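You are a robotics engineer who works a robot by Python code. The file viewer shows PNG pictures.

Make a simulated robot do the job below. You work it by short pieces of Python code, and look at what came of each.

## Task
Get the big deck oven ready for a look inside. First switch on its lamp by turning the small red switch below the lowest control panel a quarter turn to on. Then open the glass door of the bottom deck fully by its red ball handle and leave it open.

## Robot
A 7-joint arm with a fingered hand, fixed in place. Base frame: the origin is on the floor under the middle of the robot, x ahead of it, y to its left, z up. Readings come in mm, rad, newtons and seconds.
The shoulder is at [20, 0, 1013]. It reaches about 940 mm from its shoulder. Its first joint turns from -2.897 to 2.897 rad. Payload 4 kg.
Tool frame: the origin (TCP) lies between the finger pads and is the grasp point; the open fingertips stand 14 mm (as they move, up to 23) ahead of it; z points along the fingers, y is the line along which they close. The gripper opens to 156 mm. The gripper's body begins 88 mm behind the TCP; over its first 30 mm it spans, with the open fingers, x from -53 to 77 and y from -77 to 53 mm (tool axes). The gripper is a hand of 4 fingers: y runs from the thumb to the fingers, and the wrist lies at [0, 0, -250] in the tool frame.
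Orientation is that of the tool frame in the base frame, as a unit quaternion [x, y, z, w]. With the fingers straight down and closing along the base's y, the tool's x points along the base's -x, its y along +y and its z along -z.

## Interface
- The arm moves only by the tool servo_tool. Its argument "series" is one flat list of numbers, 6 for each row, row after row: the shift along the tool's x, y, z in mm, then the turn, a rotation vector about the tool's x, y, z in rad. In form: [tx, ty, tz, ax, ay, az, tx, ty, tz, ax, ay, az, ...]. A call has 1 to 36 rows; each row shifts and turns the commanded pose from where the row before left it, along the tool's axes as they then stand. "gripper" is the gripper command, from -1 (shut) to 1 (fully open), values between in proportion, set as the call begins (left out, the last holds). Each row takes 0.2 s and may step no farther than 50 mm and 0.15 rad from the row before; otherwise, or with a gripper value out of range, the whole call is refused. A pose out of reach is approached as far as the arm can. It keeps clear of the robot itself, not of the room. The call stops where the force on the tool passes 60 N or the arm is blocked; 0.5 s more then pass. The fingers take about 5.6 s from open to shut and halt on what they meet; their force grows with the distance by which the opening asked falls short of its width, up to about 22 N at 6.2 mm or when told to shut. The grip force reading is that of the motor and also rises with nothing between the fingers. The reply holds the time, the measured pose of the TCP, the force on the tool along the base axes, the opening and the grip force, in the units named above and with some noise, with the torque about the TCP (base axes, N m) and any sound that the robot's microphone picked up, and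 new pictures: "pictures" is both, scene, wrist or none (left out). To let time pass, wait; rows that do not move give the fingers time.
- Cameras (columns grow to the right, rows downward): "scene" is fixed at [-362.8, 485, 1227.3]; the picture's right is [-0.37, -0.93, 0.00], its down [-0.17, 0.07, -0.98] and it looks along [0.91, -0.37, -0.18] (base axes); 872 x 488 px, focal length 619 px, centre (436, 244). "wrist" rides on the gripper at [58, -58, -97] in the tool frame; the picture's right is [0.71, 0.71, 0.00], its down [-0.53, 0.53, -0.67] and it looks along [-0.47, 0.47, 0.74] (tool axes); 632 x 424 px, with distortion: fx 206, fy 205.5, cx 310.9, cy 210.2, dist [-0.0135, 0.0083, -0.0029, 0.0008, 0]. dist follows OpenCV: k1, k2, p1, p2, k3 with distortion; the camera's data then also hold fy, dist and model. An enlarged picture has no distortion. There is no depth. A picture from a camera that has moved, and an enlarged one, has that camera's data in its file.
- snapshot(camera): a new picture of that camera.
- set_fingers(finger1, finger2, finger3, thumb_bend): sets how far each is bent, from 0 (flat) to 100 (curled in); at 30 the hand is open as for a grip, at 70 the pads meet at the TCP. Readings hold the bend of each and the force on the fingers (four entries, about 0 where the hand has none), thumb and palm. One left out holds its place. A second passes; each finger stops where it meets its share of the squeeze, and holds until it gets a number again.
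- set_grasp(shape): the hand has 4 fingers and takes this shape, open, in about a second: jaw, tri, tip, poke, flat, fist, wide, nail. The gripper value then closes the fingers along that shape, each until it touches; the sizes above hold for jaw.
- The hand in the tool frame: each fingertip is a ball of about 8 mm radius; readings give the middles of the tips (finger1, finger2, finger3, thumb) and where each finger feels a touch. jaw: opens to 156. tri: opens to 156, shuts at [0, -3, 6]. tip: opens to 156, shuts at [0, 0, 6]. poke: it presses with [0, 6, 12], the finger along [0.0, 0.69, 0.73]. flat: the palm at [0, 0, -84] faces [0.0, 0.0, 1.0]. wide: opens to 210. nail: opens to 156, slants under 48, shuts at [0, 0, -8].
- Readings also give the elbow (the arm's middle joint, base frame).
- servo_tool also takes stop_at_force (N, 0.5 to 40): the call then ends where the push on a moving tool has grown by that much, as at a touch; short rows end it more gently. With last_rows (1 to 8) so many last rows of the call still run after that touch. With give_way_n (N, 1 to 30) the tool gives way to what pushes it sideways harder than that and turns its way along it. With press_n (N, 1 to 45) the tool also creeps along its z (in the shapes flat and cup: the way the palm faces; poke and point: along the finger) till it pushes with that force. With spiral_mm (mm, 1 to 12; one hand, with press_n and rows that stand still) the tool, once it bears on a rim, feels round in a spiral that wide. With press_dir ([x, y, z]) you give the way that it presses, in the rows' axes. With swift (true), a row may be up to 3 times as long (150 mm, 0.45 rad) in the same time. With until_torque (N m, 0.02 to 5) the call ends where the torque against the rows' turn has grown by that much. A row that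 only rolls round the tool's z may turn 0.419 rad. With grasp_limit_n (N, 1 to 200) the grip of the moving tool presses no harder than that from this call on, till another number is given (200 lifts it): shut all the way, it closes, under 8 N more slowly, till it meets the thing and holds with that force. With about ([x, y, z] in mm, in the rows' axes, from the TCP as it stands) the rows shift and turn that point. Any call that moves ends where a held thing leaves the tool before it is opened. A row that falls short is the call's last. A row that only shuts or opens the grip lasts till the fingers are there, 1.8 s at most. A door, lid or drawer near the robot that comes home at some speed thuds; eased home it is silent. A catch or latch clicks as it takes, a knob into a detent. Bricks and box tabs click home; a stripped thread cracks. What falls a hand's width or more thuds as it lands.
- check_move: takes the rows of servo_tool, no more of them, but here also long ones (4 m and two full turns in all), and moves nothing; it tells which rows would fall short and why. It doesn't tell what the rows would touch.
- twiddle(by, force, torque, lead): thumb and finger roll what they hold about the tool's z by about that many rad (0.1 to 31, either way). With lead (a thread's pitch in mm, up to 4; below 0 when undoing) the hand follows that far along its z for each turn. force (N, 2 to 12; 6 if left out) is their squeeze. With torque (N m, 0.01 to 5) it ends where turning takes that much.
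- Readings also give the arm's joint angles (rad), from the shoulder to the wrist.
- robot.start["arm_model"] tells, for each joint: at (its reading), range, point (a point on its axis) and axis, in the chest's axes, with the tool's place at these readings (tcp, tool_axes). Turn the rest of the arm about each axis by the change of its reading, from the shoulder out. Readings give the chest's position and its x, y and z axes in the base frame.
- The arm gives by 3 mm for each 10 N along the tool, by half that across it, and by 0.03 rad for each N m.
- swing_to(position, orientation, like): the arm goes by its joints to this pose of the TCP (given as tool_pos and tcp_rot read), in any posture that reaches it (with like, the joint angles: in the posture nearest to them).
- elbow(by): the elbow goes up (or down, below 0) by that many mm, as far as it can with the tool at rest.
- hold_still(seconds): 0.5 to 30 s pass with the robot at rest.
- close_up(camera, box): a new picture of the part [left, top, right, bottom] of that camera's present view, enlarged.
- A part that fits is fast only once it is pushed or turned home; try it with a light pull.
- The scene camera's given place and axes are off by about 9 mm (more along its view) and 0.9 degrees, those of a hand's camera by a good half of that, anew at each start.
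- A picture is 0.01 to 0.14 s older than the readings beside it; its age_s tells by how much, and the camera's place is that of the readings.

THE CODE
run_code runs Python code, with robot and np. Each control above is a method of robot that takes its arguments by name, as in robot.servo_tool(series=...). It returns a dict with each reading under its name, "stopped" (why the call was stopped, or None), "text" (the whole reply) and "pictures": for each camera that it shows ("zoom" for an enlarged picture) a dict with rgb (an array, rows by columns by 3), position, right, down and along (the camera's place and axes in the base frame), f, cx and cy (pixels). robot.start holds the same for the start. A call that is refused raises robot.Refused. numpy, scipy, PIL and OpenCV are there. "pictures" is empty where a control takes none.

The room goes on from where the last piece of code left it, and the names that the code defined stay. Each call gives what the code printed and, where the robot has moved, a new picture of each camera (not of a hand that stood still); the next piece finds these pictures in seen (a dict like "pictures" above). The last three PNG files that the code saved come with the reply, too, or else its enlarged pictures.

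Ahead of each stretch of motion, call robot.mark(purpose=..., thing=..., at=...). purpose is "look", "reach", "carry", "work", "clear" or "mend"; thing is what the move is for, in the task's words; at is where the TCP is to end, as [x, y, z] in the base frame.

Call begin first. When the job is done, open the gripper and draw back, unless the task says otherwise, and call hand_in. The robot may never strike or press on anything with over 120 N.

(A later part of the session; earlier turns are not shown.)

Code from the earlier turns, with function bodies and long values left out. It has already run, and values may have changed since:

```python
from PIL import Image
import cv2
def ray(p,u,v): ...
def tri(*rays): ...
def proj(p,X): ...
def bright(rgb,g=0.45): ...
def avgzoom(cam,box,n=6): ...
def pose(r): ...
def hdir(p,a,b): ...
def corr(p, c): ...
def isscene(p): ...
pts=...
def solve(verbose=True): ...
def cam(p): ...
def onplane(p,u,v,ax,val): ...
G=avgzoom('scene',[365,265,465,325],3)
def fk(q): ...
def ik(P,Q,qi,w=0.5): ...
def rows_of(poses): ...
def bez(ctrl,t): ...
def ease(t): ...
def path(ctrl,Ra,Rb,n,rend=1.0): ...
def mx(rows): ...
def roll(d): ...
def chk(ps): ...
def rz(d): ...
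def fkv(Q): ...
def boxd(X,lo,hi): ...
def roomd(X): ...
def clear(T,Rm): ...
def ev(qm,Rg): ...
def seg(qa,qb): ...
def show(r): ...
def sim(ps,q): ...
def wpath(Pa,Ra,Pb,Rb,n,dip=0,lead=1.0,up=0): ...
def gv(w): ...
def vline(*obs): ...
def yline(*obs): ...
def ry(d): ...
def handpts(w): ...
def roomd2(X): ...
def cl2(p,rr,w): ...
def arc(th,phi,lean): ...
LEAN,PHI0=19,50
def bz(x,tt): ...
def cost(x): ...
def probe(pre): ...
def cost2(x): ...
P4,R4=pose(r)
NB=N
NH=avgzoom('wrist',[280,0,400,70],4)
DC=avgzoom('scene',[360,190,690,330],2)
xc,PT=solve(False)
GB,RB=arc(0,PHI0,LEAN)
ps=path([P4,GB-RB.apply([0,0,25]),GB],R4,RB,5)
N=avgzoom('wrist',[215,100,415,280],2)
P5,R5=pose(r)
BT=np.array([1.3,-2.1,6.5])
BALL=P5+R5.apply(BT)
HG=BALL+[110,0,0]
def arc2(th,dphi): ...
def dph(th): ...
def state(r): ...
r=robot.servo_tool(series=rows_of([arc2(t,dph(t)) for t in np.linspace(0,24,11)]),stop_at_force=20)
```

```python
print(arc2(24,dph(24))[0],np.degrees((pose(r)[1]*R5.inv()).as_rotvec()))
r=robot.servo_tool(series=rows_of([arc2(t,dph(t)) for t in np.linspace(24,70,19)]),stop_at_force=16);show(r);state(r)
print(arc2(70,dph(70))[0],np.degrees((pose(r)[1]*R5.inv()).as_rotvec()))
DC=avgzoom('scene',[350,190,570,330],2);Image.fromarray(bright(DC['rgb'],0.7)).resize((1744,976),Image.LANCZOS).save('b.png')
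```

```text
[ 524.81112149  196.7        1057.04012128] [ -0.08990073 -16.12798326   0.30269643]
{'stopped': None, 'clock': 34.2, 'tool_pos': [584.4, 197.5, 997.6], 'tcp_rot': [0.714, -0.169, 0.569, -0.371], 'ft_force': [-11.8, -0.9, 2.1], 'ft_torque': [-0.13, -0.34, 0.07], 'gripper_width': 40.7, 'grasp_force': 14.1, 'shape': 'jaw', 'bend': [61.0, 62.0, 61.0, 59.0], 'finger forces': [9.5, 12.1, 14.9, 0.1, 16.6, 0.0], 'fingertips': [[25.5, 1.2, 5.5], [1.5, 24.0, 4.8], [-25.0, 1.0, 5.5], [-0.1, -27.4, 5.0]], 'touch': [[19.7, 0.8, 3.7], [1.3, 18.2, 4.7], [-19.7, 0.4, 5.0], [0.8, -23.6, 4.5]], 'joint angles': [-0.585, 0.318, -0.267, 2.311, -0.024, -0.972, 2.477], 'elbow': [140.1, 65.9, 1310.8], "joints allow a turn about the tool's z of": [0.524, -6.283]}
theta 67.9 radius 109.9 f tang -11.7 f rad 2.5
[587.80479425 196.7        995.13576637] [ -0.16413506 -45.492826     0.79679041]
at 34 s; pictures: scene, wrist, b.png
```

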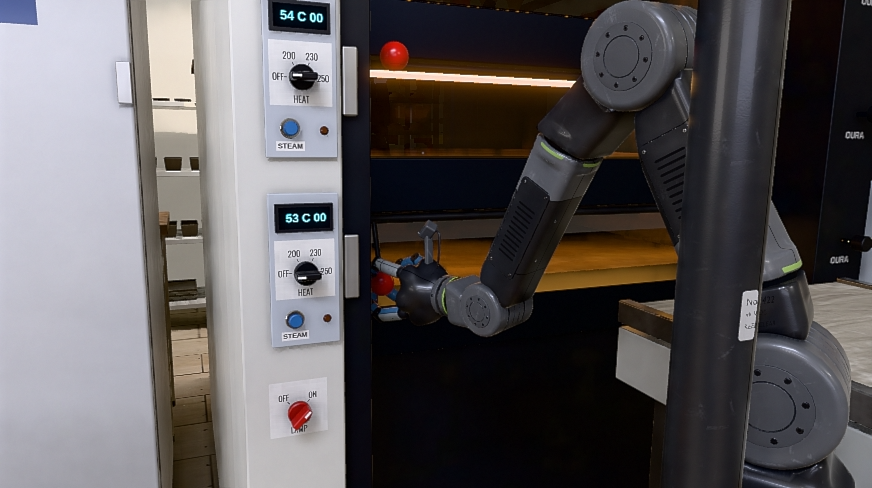

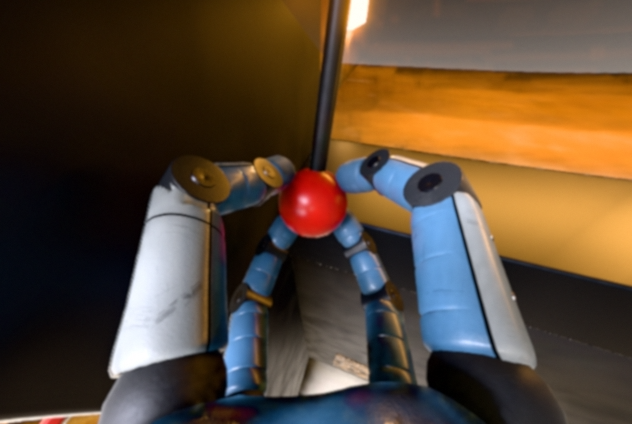

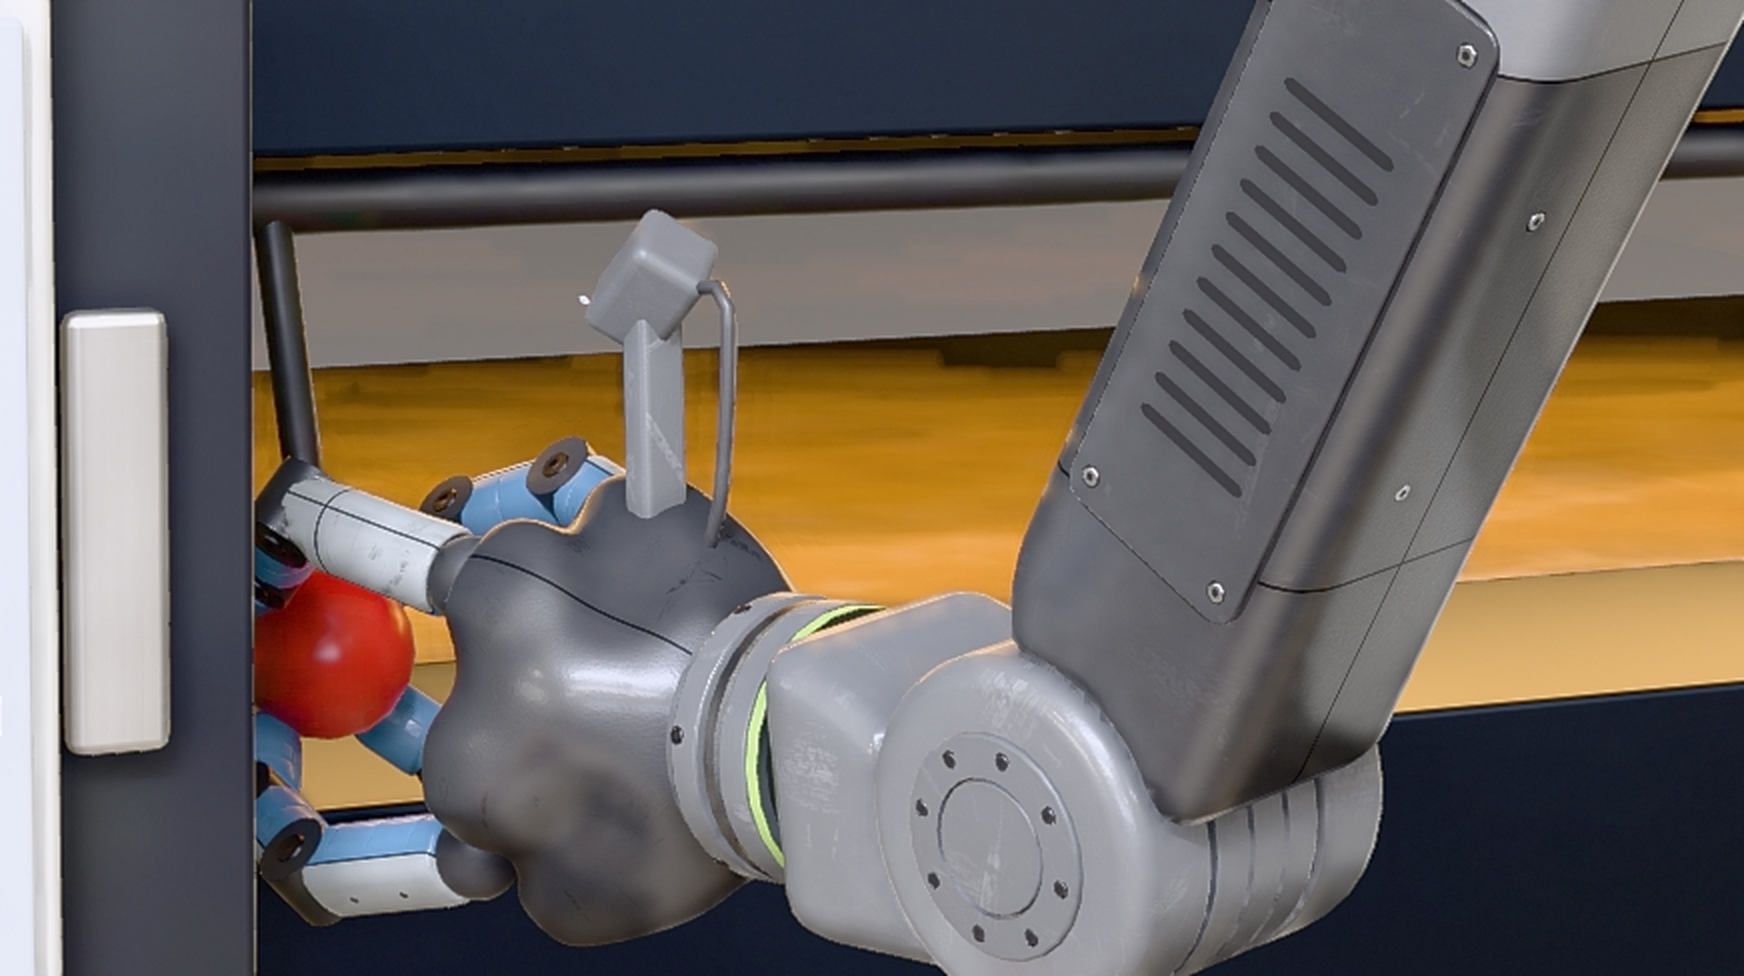

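```python
def ballw():
    z=avgzoom('wrist',[235,120,395,280],2);im=z['rgb'];m=((im[...,0]>2.2*im[...,1])&(im[...,0]>2.0*im[...,2])&(im[...,0]>35)).astype(np.uint8)
    n,l,st_,_=cv2.connectedComponentsWithStats(m);k=1+np.argmax(st_[1:,4]);c=max(cv2.findContours((l==k).astype(np.uint8),0,1)[0],key=len)
    (u,v),rad=cv2.minEnclosingCircle(c);o,d=ray(cam(z),u,v)
    vis=bright(im,.7).copy();cv2.circle(vis,(int(u),int(v)),int(rad),(0,255,0),1);Image.fromarray(vis).save('w.png')
    ths=np.linspace(0,110,1101);X=np.array([HG+ry(-t).apply(BALL-HG) for t in ths]);e=np.linalg.norm(np.cross(X-o,d),axis=1)+.2*abs(np.linalg.norm(X-o,axis=1)-21/np.sin(np.arctan(rad/z['f'])))
    return o+d*21/np.sin(np.arctan(rad/z['f'])),ths[e.argmin()]
b,th=ballw();p,rr=pose(r);print(b,th,rr.inv().apply(b-p))
def edge_angle(p,u,v,L=148):
    o,d=ray(cam(p),u,v);ths=np.radians(np.linspace(30,100,701));X=np.c_[HG[0]+L*np.sin(ths),1098.5-L*np.cos(ths)]
    return np.degrees(ths[np.abs((X-o[[0,2]])@[-d[2],d[0]]).argmin()])
print('glass edge',edge_angle(DC,500/2,358/2))
print('sill',yline((G,400,317),(NB,900/2,251/2),(N,900/2,143/2)))
for t in(78,82,86,90,94):print(t,[round(cl2(*arc2(t,d),36)) for d in(50,45,40,35,30,25)])
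```

```text
[583.88248752 198.3190305  999.51442886] 64.8 [ 0.61944145 -2.0231003  -0.3564063 ]
glass edge 64.2
sill [621.19023819 948.5250871 ]
78 [13, 14, 14, 14, 14, 14]
82 [9, 11, 11, 11, 11, 12]
86 [1, 4, 8, 9, 10, 10]
90 [-5, -2, 1, 4, 8, 10]
94 [-5, -4, -3, 0, 3, 6]
at 34 s; pictures: w.png
```

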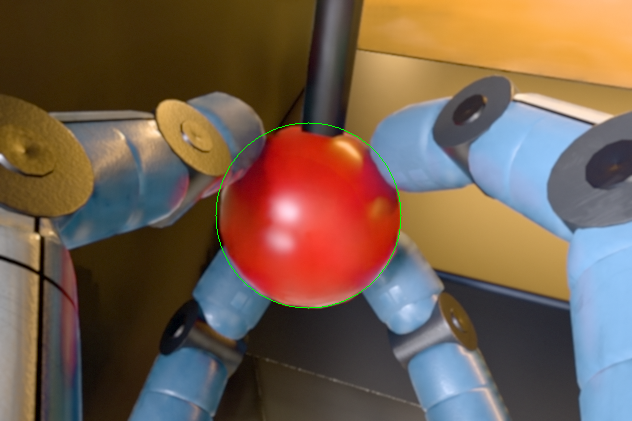

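```python
r=robot.servo_tool(series=rows_of([arc2(t,45) for t in np.linspace(70,88,10)]),stop_at_force=9,grasp_limit_n=22,gripper=-1);show(r);state(r)
b,th=ballw();p,rr=pose(r);print(b,th,rr.inv().apply(b-p),'clear',cl2(p,rr,36))
DC=avgzoom('scene',[350,190,570,330],2);Image.fromarray(bright(DC['rgb'],0.7)).resize((1744,976),Image.LANCZOS).save('b.png')
```

```text
{'stopped': None, 'clock': 36.6, 'tool_pos': [618.5, 198.8, 988.5], 'tcp_rot': [0.715, -0.167, 0.569, -0.37], 'ft_force': [-10.5, 0.7, 0.4], 'ft_torque': [-0.2, -0.22, 0.12], 'gripper_width': 41.3, 'grasp_force': 22.4, 'shape': 'jaw', 'bend': [63.0, 64.0, 62.0, 58.0], 'finger forces': [12.3, 16.6, 24.4, 0.1, 21.4, 0.0], 'fingertips': [[22.9, 0.1, 4.9], [1.4, 21.0, 4.9], [-24.9, 0.3, 4.4], [-0.1, -27.4, 5.0]], 'touch': [[18.5, -0.2, 3.2], [-1.0, 15.1, 2.7], [-20.8, -0.1, 3.9], [0.1, -22.7, 3.1]], 'joint angles': [-0.548, 0.407, -0.264, 2.203, -0.056, -0.951, 2.508], 'elbow': [161.6, 78.2, 1297.0], "joints allow a turn about the tool's z of": [0.524, -6.283]}
theta 85.9 radius 111.1 f tang -10.5 f rad 0.3
[603.75717568 198.44191001 998.29404643] 77.5 [  2.62477808  -9.49237399 -14.7108062 ] clear 3.100709903162162
at 37 s; pictures: scene, wrist, w.png, b.png
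```

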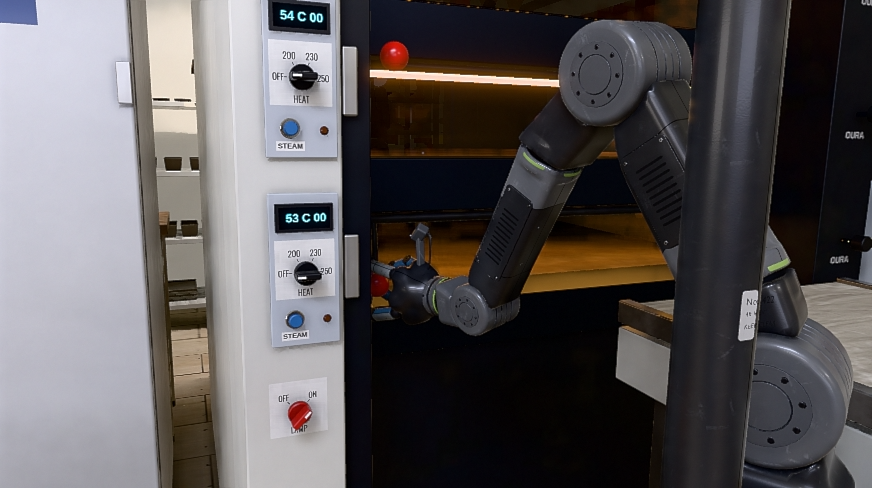

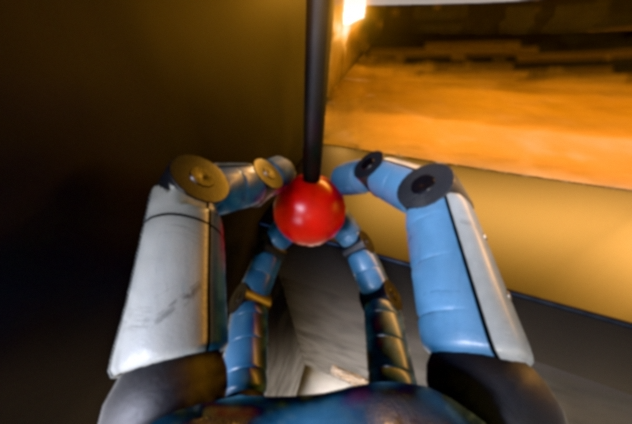

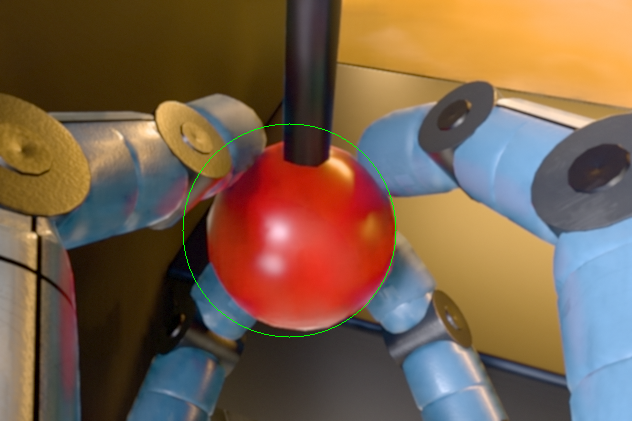

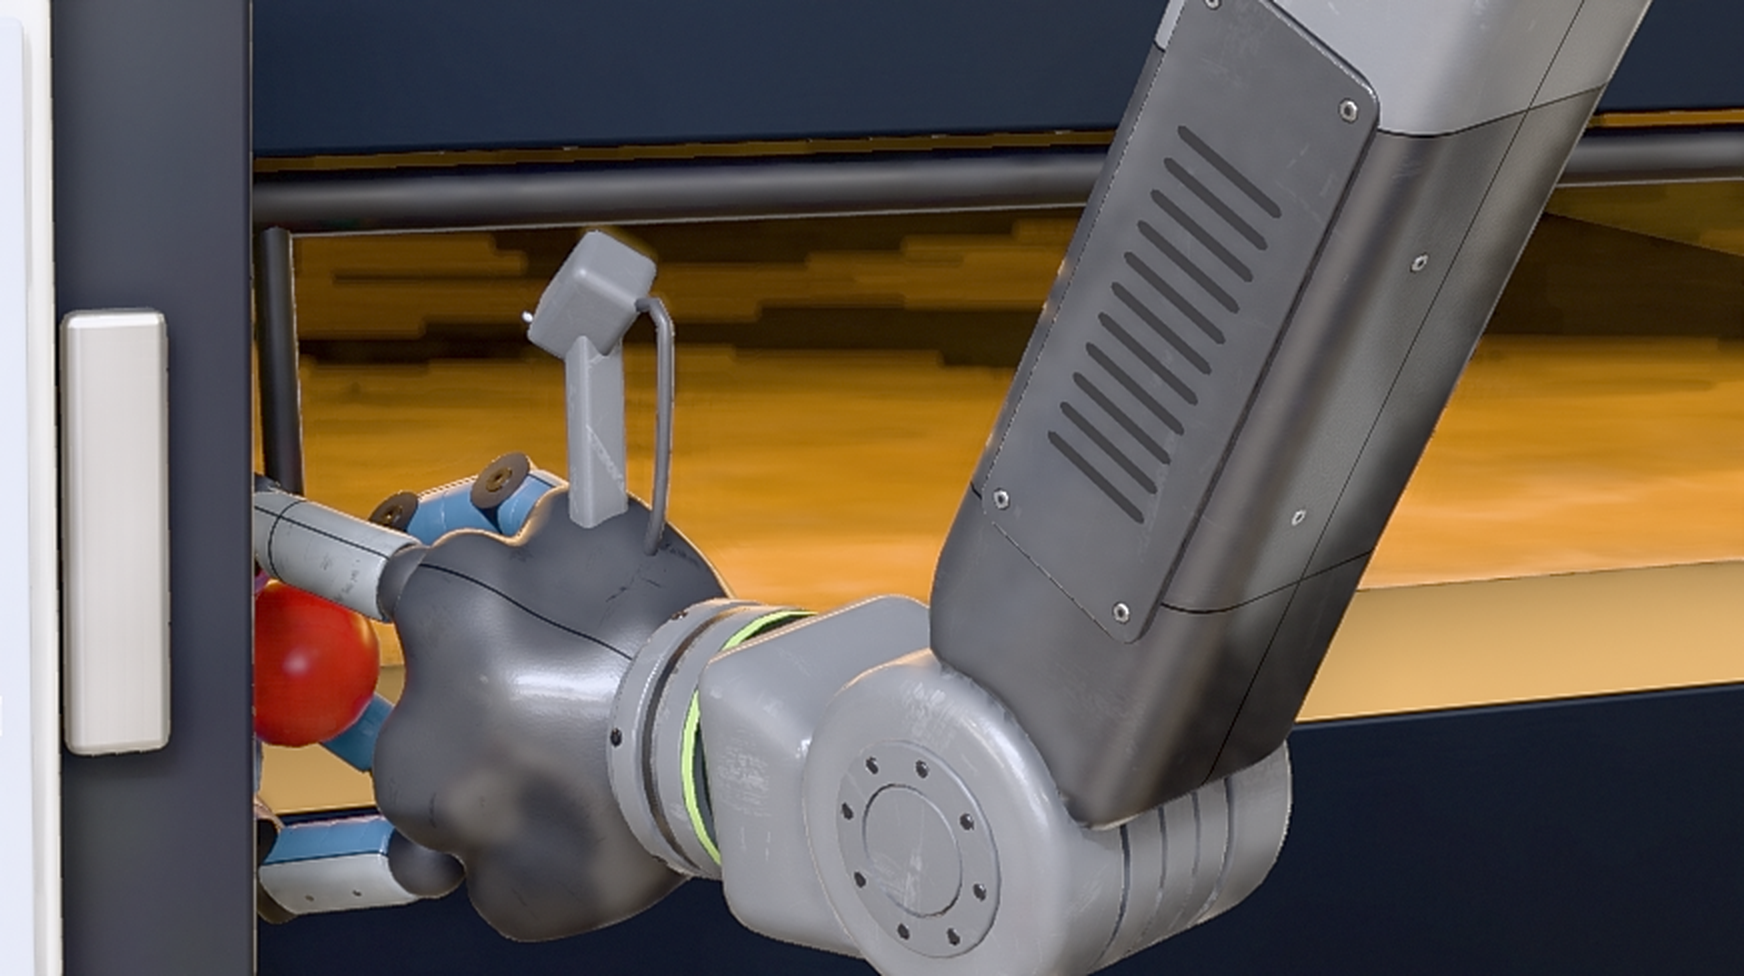

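```python
r6=r;P6,R6=pose(r)
z=avgzoom('wrist',[235,120,395,280],2);o,d=ray(cam(z),302.5,236);b=o+d*21/np.sin(np.arctan(94.5/z['f']));print(b,R6.inv().apply(b-P6))
print('scene ball',onplane(DC,297/2,663/2,1,199.),'edge',edge_angle(DC,450/2,231/2))
ZE=avgzoom('wrist',[300,0,480,70],2);Image.fromarray(bright(ZE['rgb'],0.8)).resize((1264,842),Image.LANCZOS).save('a.png')
```

```text
[612.90357938 199.1651761  987.34637442] [-2.69687983 -0.43516027 -5.03205763]
scene ball [608.34582543 199.         989.88423659] edge 78.4
at 37 s; pictures: a.png
```

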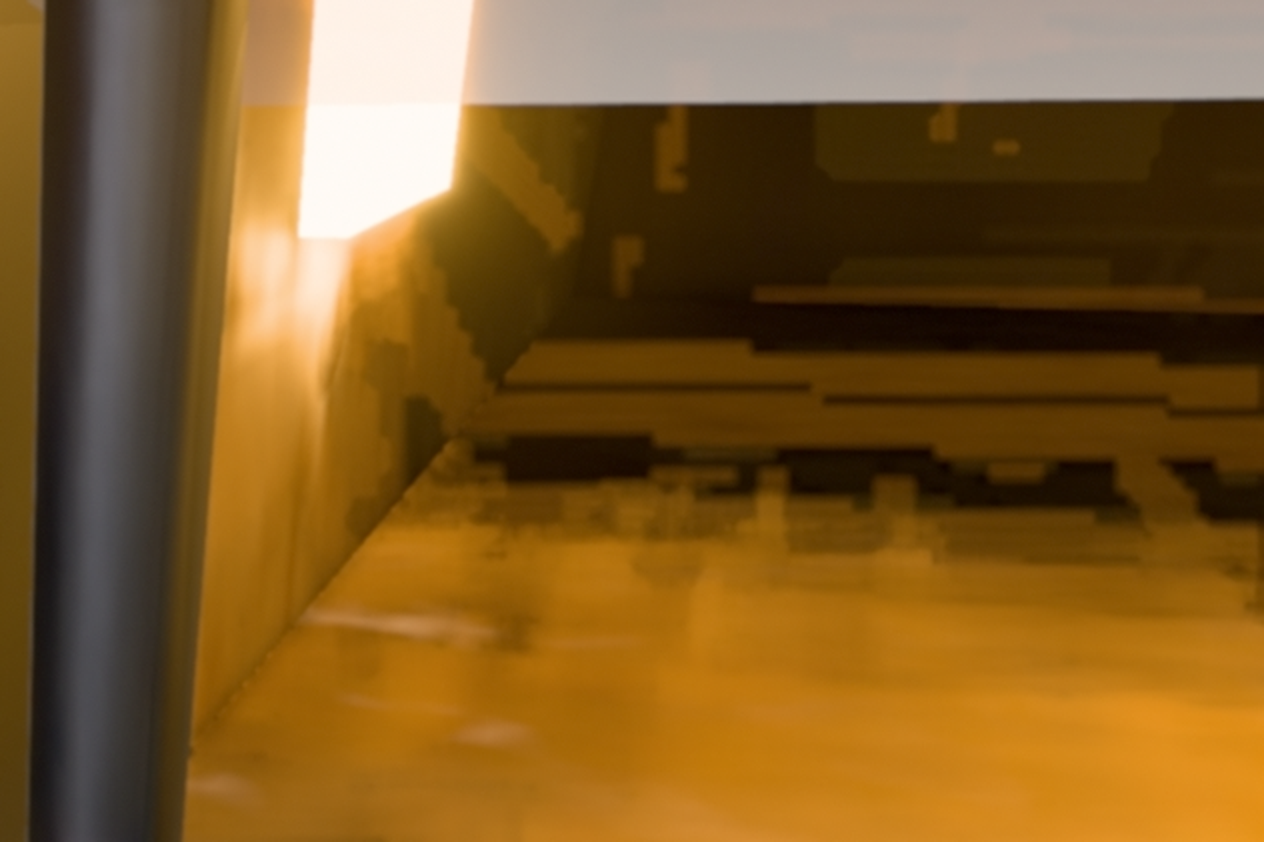

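```python
print('edge wrist',edge_angle(ZE,800/2,102/2))
B6=np.array([611.5,199.2,989.5]);CUP=np.array([0,0,25.5])
PC=B6-R6.apply(CUP+[0,0,2])
robot.mark(purpose='reach',thing='red ball handle of the bottom deck',at=PC.tolist())
r=robot.servo_tool(series=[0,0,-2,0,0,0, 0,0,-2,0,0,0]+[0]*12,gripper=gv(48));show(r)
if max(r['finger forces'])<1.5:
    p,rr=pose(r)
    r=robot.servo_tool(series=rows_of(path([p,PC],rr,rr,4)));show(r)
z=avgzoom('wrist',[235,120,395,280],2);Image.fromarray(bright(z['rgb'],0.8)).save('w.png');print(proj(cam(z),B6))
DC2=avgzoom('scene',[350,190,570,330],2);Image.fromarray(bright(DC2['rgb'],0.7)).resize((1744,976),Image.LANCZOS).save('b.png')
```

```text
edge wrist 78.4
{'stopped': None, 'clock': 37.5, 'tool_pos': [619.4, 196.1, 989.0], 'tcp_rot': [0.715, -0.175, 0.568, -0.369], 'ft_force': [0.4, 0.6, 0.1], 'mean force': [0.13, 0.72, -0.94], 'ft_torque': [0.01, 0.0, -0.02], 'gripper_width': 45.5, 'grasp_force': 0.0, 'shape': 'jaw', 'bend': [61.0, 63.0, 59.0, 57.0], 'finger forces': [0.0, 0.0, 0.7, 0.0, 0.1, 0.1], 'fingertips': [[26.9, 0.1, 5.0], [0.4, 23.2, 5.1], [-29.3, -0.2, 6.6], [0.7, -31.1, 4.9]], 'touch': [None, None, [-22.5, -0.3, 3.5], None], 'joint angles': [-0.546, 0.401, -0.262, 2.201, -0.049, -0.942, 2.513], 'elbow': [161.4, 75.2, 1297.3], "joints allow a turn about the tool's z of": [0.524, -6.283]}
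{'stopped': None, 'clock': 38.8, 'tool_pos': [583.8, 188.4, 991.3], 'tcp_rot': [0.715, -0.175, 0.568, -0.369], 'ft_force': [0.1, 0.3, 0.4], 'ft_torque': [-0.01, 0.01, 0.03], 'gripper_width': 47.2, 'grasp_force': 0.2, 'shape': 'jaw', 'bend': [60.0, 60.0, 60.0, 57.0], 'finger forces': [0.1, 0.0, 0.1, 0.1, 0.0, 0.0], 'fingertips': [[27.7, 0.1, 5.5], [0.9, 28.1, 5.3], [-29.5, 2.1, 5.2], [0.3, -30.7, 6.8]], 'joint angles': [-0.553, 0.321, -0.255, 2.321, -0.037, -0.983, 2.485], 'elbow': [142.5, 63.7, 1308.1], "joints allow a turn about the tool's z of": [0.524, -6.283]}
[307.73572925 149.93388835]
at 39 s; pictures: scene, wrist, w.png, b.png
```

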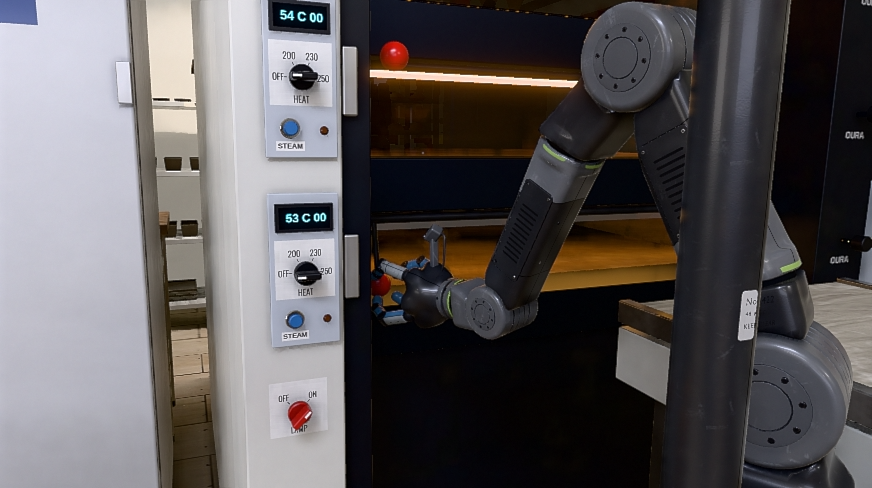

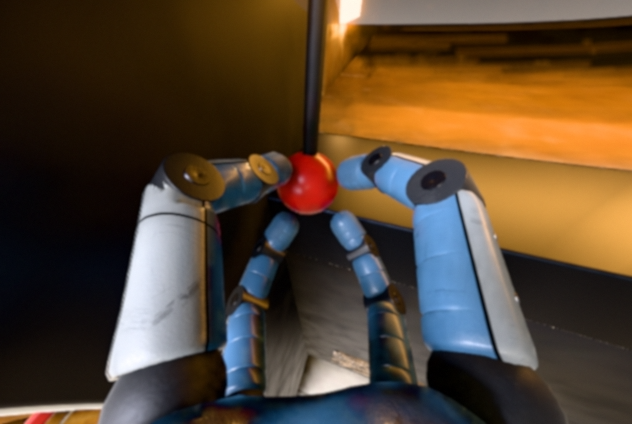

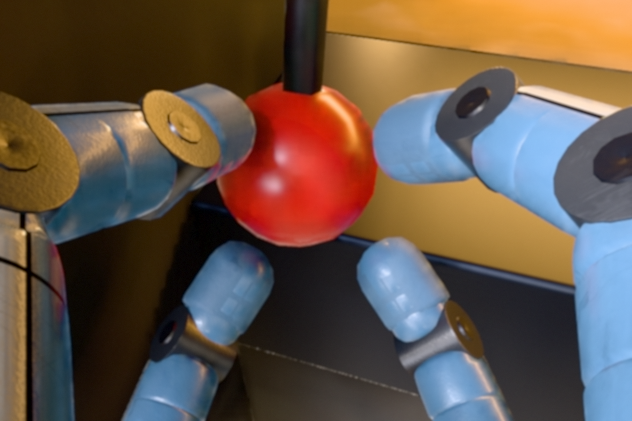

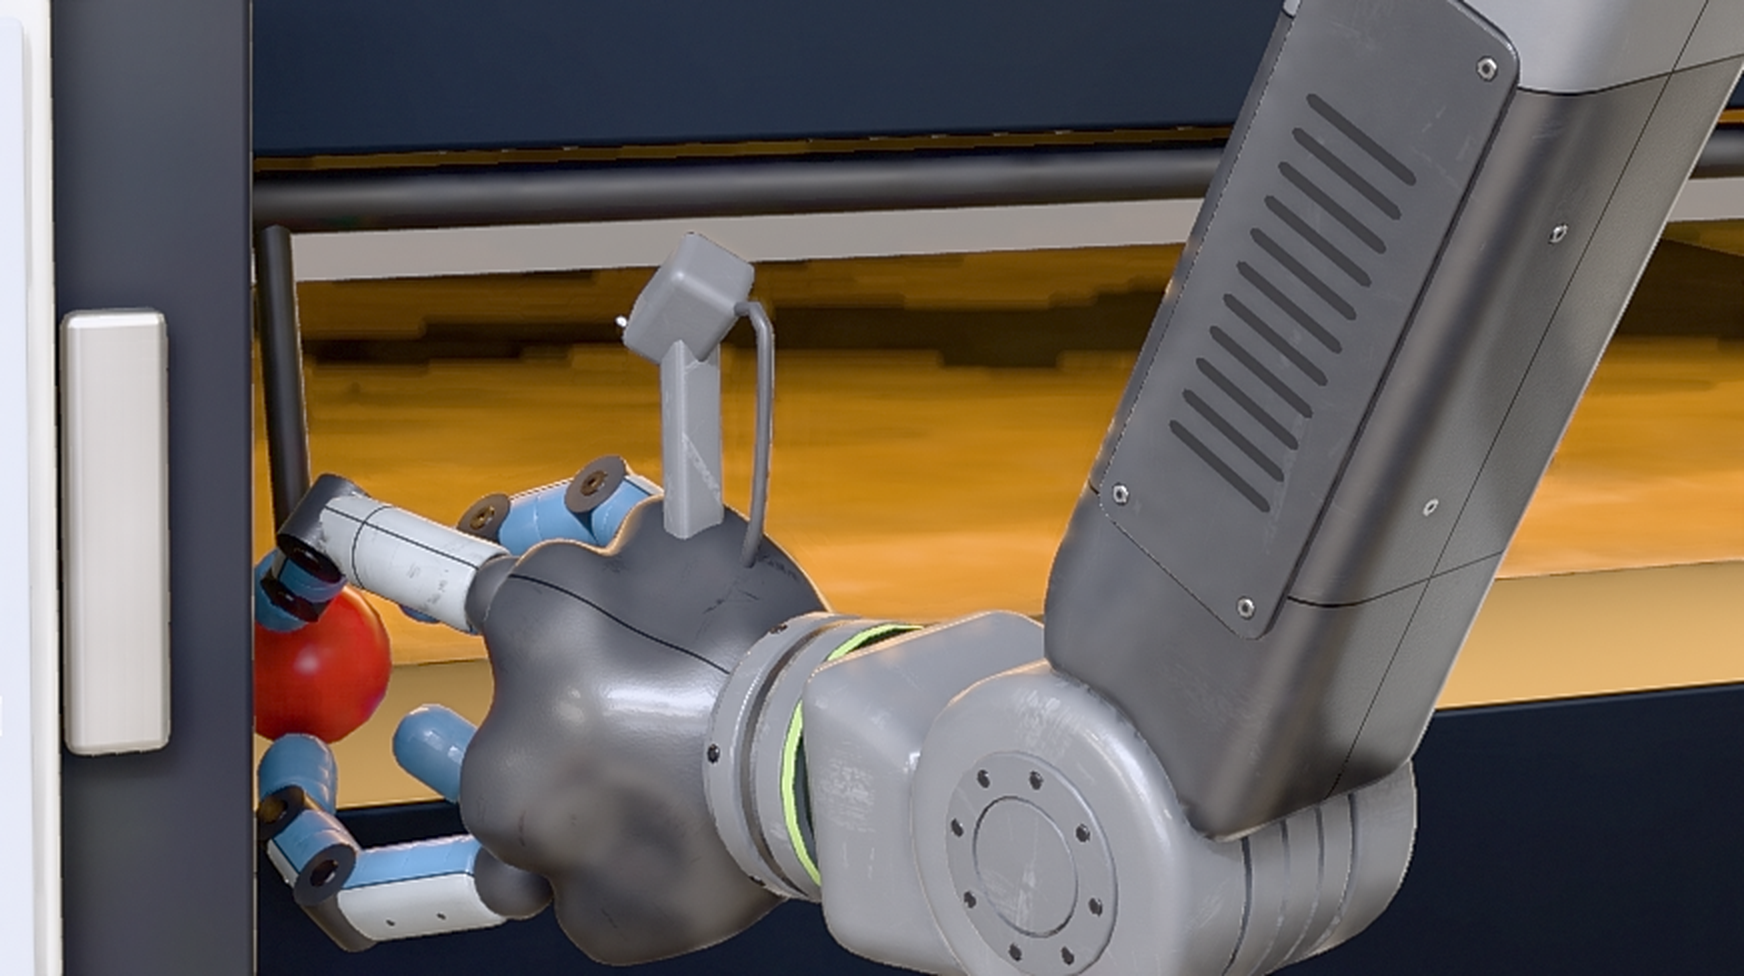

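```python
def door_scene():
    z=avgzoom('scene',[350,190,570,330],1);col=z['rgb'][:,220:230].mean(1)
    g=np.where((col[:200,2]>0.7*col[:200,0])&(col[:200,0]>70))[0]
    return (edge_angle(z,225,g.max()+.5) if len(g) else None),z
print(edge_angle(DC2,450/2,274/2),door_scene()[0])
r=robot.hold_still(seconds=0.5);print(r['clock'],r['finger forces'],r['mean force'],door_scene()[0])
z=avgzoom('wrist',[235,120,395,280],2);Image.fromarray(bright(z['rgb'],0.8)).save('w.png')
o,d=ray(cam(z),297,163.5);b=o+d*21/np.sin(np.arctan(81/z['f']));p,rr=pose(r);print(b,rr.inv().apply(b-p))
```

```text
73.7 73.9
39.3 [0.0, 0.1, 0.0, 0.0, 0.0, 0.0] [0.08, 0.16, 0.2] 73.9
[603.43727208 199.47875292 991.01685861] [-1.86345265 -3.74229325 22.02061759]
at 39 s; pictures: scene, wrist, w.png
```

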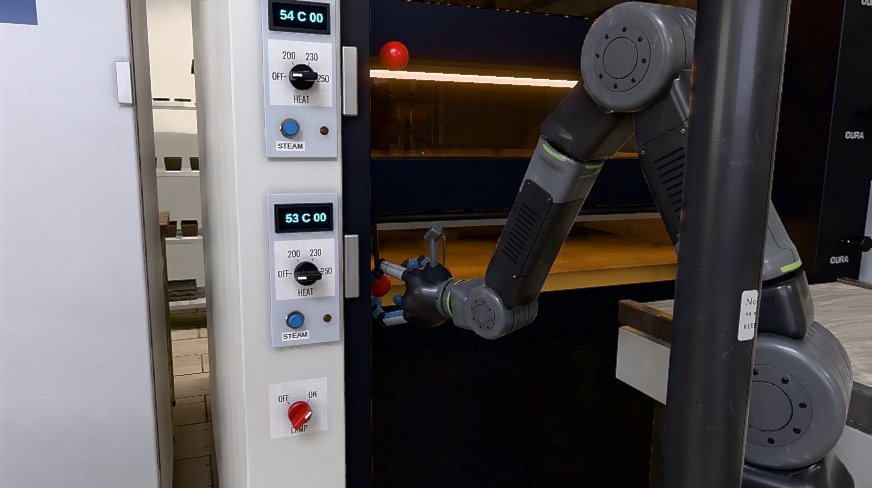

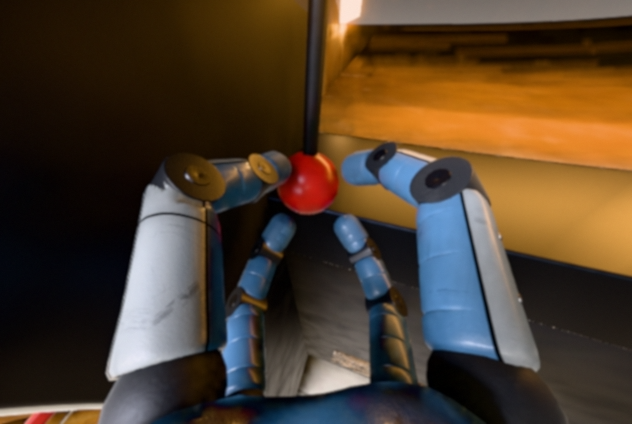

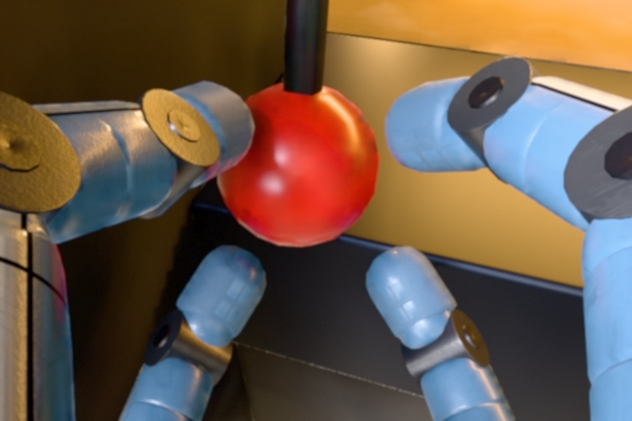

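```python
P7,R7=pose(r);HG2=np.array([630.5,199.2,1098.3]);CUP=np.array([0,0,23.5])
def arc3(th): return HG2+ry(-th).apply([-110,0,0])-R7.apply(CUP),R7
print(arc3(75.3)[0],P7,[round(cl2(*arc3(t),28)) for t in(85,90,95,98)])
robot.mark(purpose='work',thing='glass door of the bottom deck, by its red ball handle',at=arc3(88)[0].tolist())
ps=path([P7,arc3(75.3)[0]],R7,R7,4)+[arc3(t) for t in np.linspace(75.3,95,15)[1:]]
r=robot.servo_tool(series=rows_of(ps),gripper=gv(26),stop_at_force=17);show(r)
a,z=door_scene();print(a)
Image.fromarray(bright(z['rgb'],0.7)).resize((1744,976),Image.LANCZOS).save('b.png');DC3=z
zw=avgzoom('wrist',[235,120,395,280],2);Image.fromarray(bright(zw['rgb'],0.8)).save('w.png')
ZE=avgzoom('wrist',[300,0,480,70],2);Image.fromarray(bright(ZE['rgb'],0.8)).save('a.png')
print(cl2(*pose(r),28))
```

```text
[580.47800007 191.47645945 993.85133594] [583.9 188.5 991.4] [18, 15, 7, 3]
{'stopped': "stopped in row 12: the force on the tool changed by as much as was asked; the commanded pose now lies on the row's line, as far along as the tool got", 'clock': 42.2, 'tool_pos': [589.6, 192.0, 991.0], 'tcp_rot': [0.714, -0.175, 0.568, -0.369], 'ft_force': [-3.5, -1.3, 0.9], 'ft_torque': [-0.03, -0.03, 0.01], 'gripper_width': 32.1, 'grasp_force': 5.0, 'shape': 'jaw', 'bend': [65.0, 66.0, 65.0, 62.0], 'finger forces': [3.1, 0.7, 2.1, 0.0, 2.6, 0.0], 'fingertips': [[20.1, -0.2, 3.7], [-0.5, 19.3, 3.2], [-20.8, 1.2, 5.1], [0.2, -19.9, 3.9]], 'touch': [[17.7, -0.4, 12.0], [0.1, 15.3, 10.7], [-17.5, -1.1, 12.2], [-0.2, -15.9, 9.2]], 'joint angles': [-0.546, 0.337, -0.244, 2.299, -0.033, -0.976, 2.484], 'elbow': [145.6, 66.0, 1309.0], "joints allow a turn about the tool's z of": [0.524, -6.283], 'stopped in row 12': "the force on the tool changed by as much as was asked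; the commanded pose now lies on the row's line, as far along as the tool got"}
None
20.22658550889406
at 42 s; pictures: scene, wrist, b.png, w.png, a.png
```

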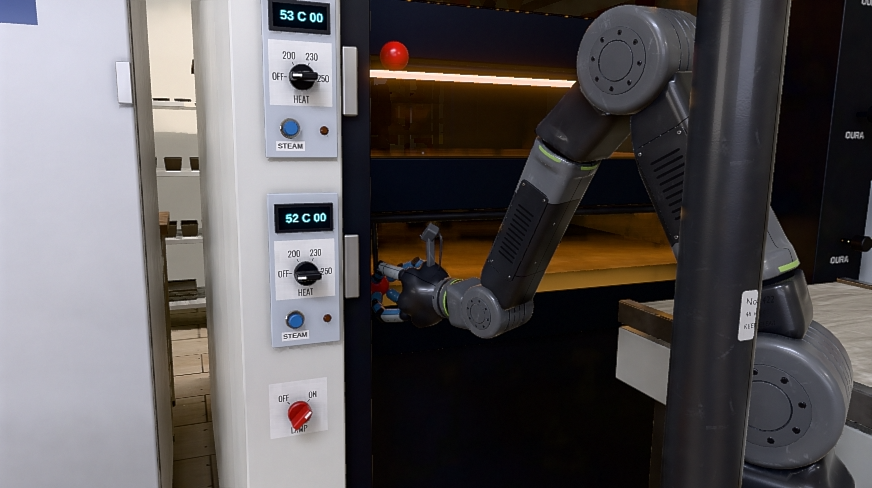

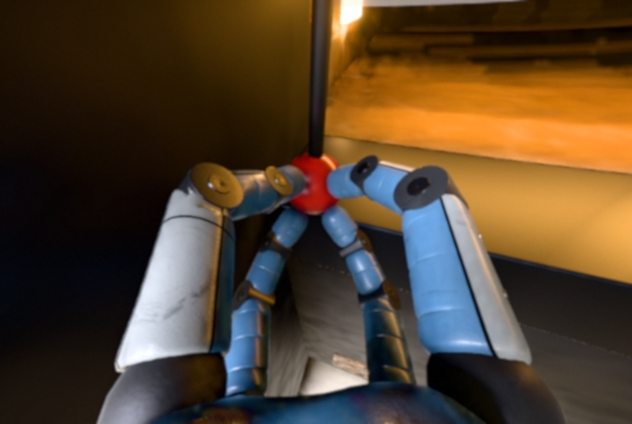

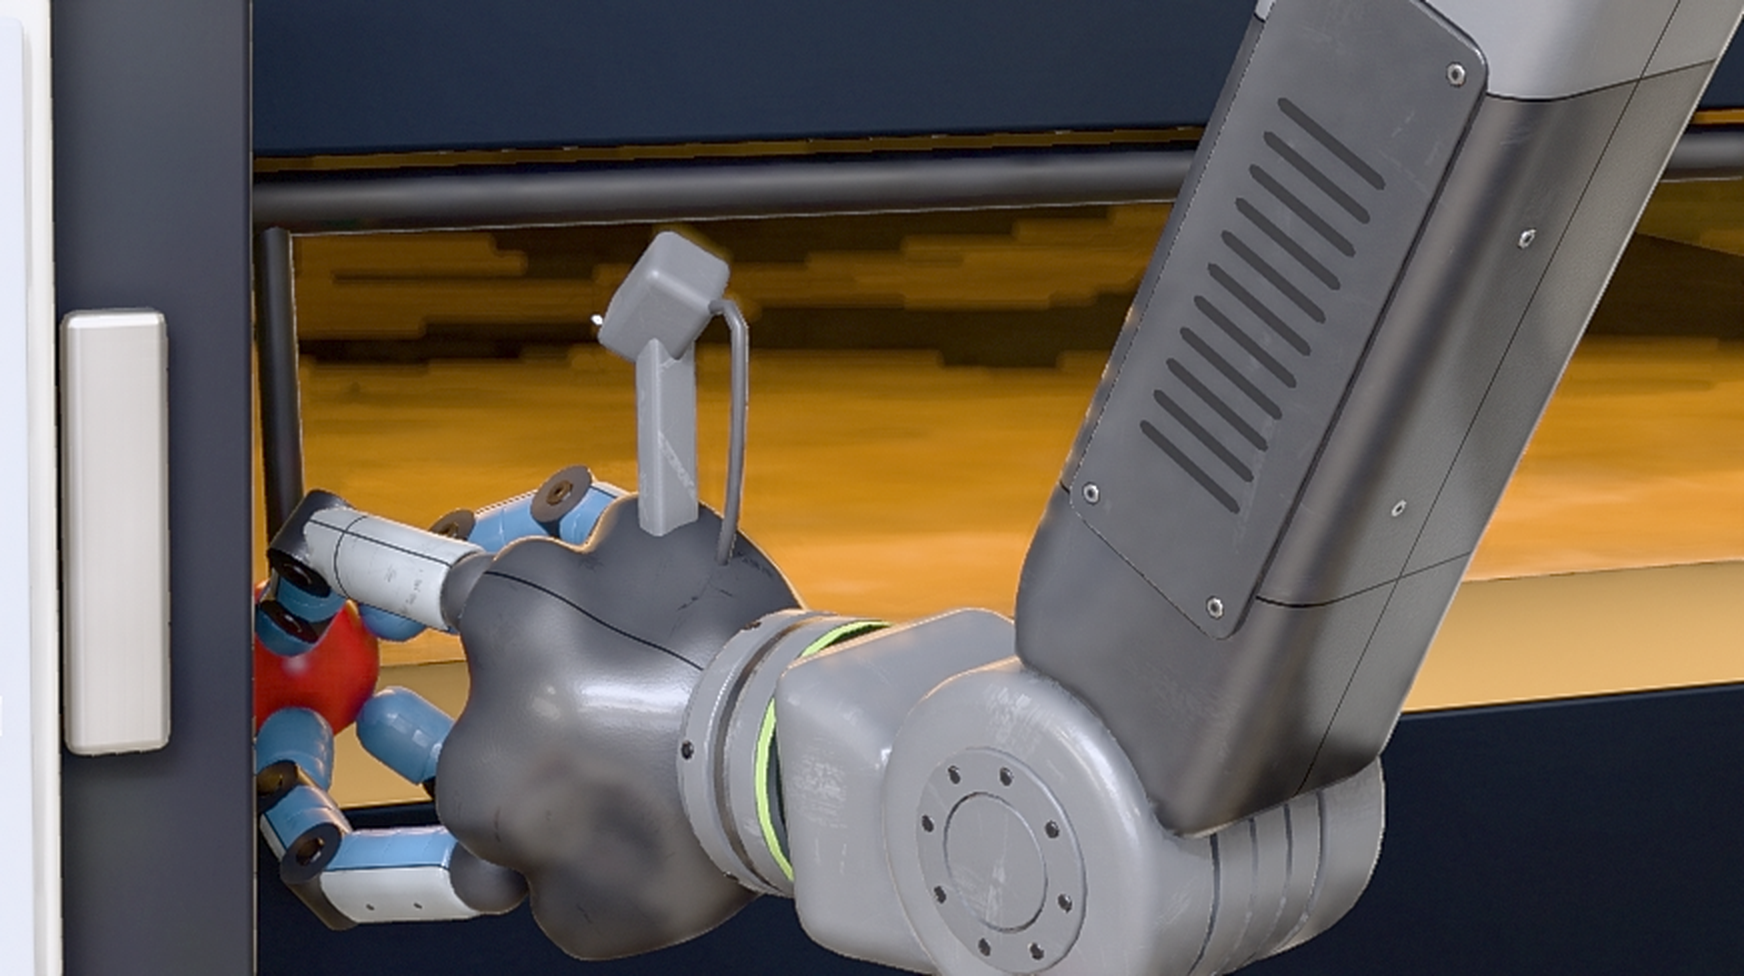

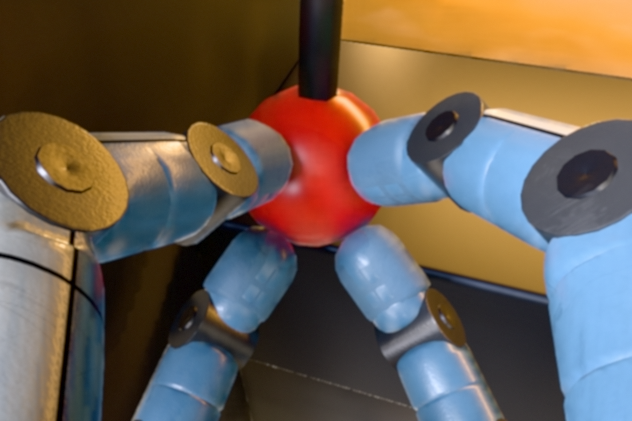

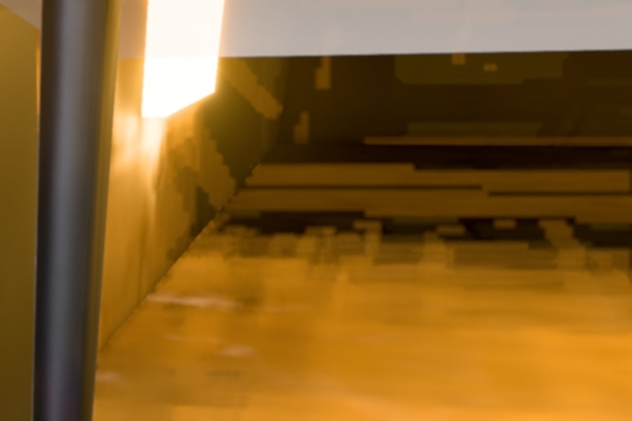

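```python
print('edge',edge_angle(ZE,400,54))
P8,R8=pose(r);PE=np.array([480,125,1050.]);RE=ry(32)*R8
ps=path([P8,P8-R8.apply([0,0,70]),PE],R8,RE,14)
cl=[round(cl2(p,rr,32+5.6*(i+2))) for i,(p,rr) in enumerate(ps)];c=chk(ps);print(cl,cl2(PE,RE,156),c[:60])
if c.startswith('every') and min(cl)>10:
    robot.mark(purpose='clear',thing='red ball handle of the bottom deck',at=PE.tolist())
    r=robot.servo_tool(series=rows_of(ps),gripper=1,grasp_limit_n=200);show(r)
```

```text
edge 78.4
[18, 19, 20, 22, 25, 28, 32, 36, 41, 46, 51, 55, 59, 62, 65] 55.239631267226144 every row is in reach
fingertips at the last pose, as now be
{'stopped': None, 'clock': 45.6, 'tool_pos': [480.9, 125.0, 1050.6], 'tcp_rot': [0.844, -0.271, 0.347, -0.308], 'ft_force': [0.1, 0.0, 0.2], 'ft_torque': [-0.01, 0.03, -0.02], 'gripper_width': 155.3, 'grasp_force': 0.0, 'shape': 'jaw', 'bend': [30.0, 30.0, 30.0, 30.0], 'finger forces': [0.1, 0.0, 0.0, 0.0, 0.1, 0.1], 'fingertips': [[85.8, 0.1, 5.7], [-0.7, 86.9, 6.3], [-86.3, 0.2, 6.4], [-0.1, -86.0, 6.2]], 'joint angles': [-0.937, -0.403, -0.663, 2.374, -0.422, 0.143, 2.77], 'elbow': [-17.2, -97.7, 1323.2], "joints allow a turn about the tool's z of": [1.571, -6.283]}
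at 46 s; pictures: scene, wrist
```

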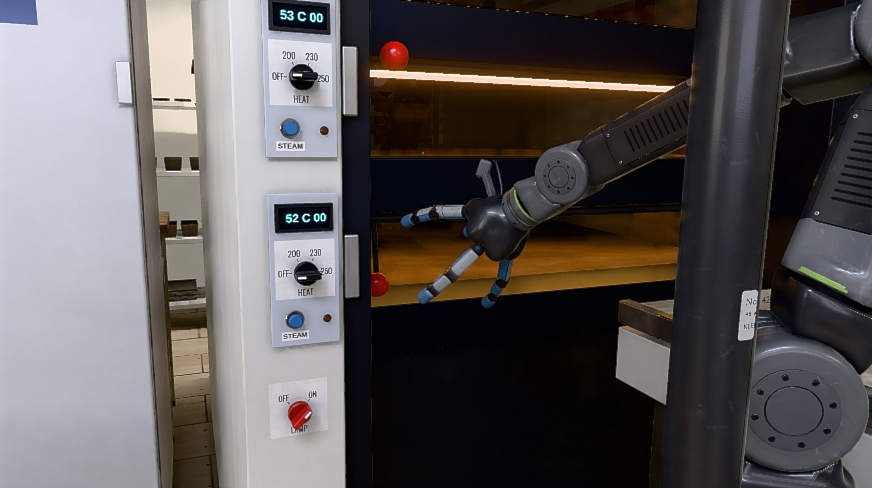

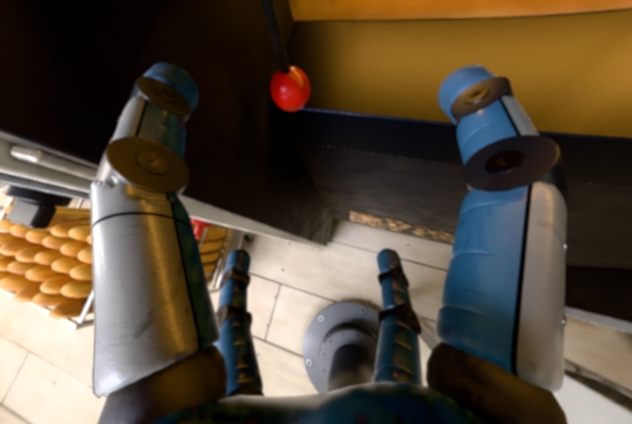

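```python
robot.hold_still(seconds=1.0)
z=avgzoom('scene',[350,190,570,330],2);Image.fromarray(bright(z['rgb'],0.7)).resize((1744,976),Image.LANCZOS).save('a.png')
z=avgzoom('scene',[250,190,370,450],1);Image.fromarray(z['rgb'].astype(np.uint8)).save('b.png')
```

```text
at 47 s; pictures: scene, wrist, a.png, b.png
```

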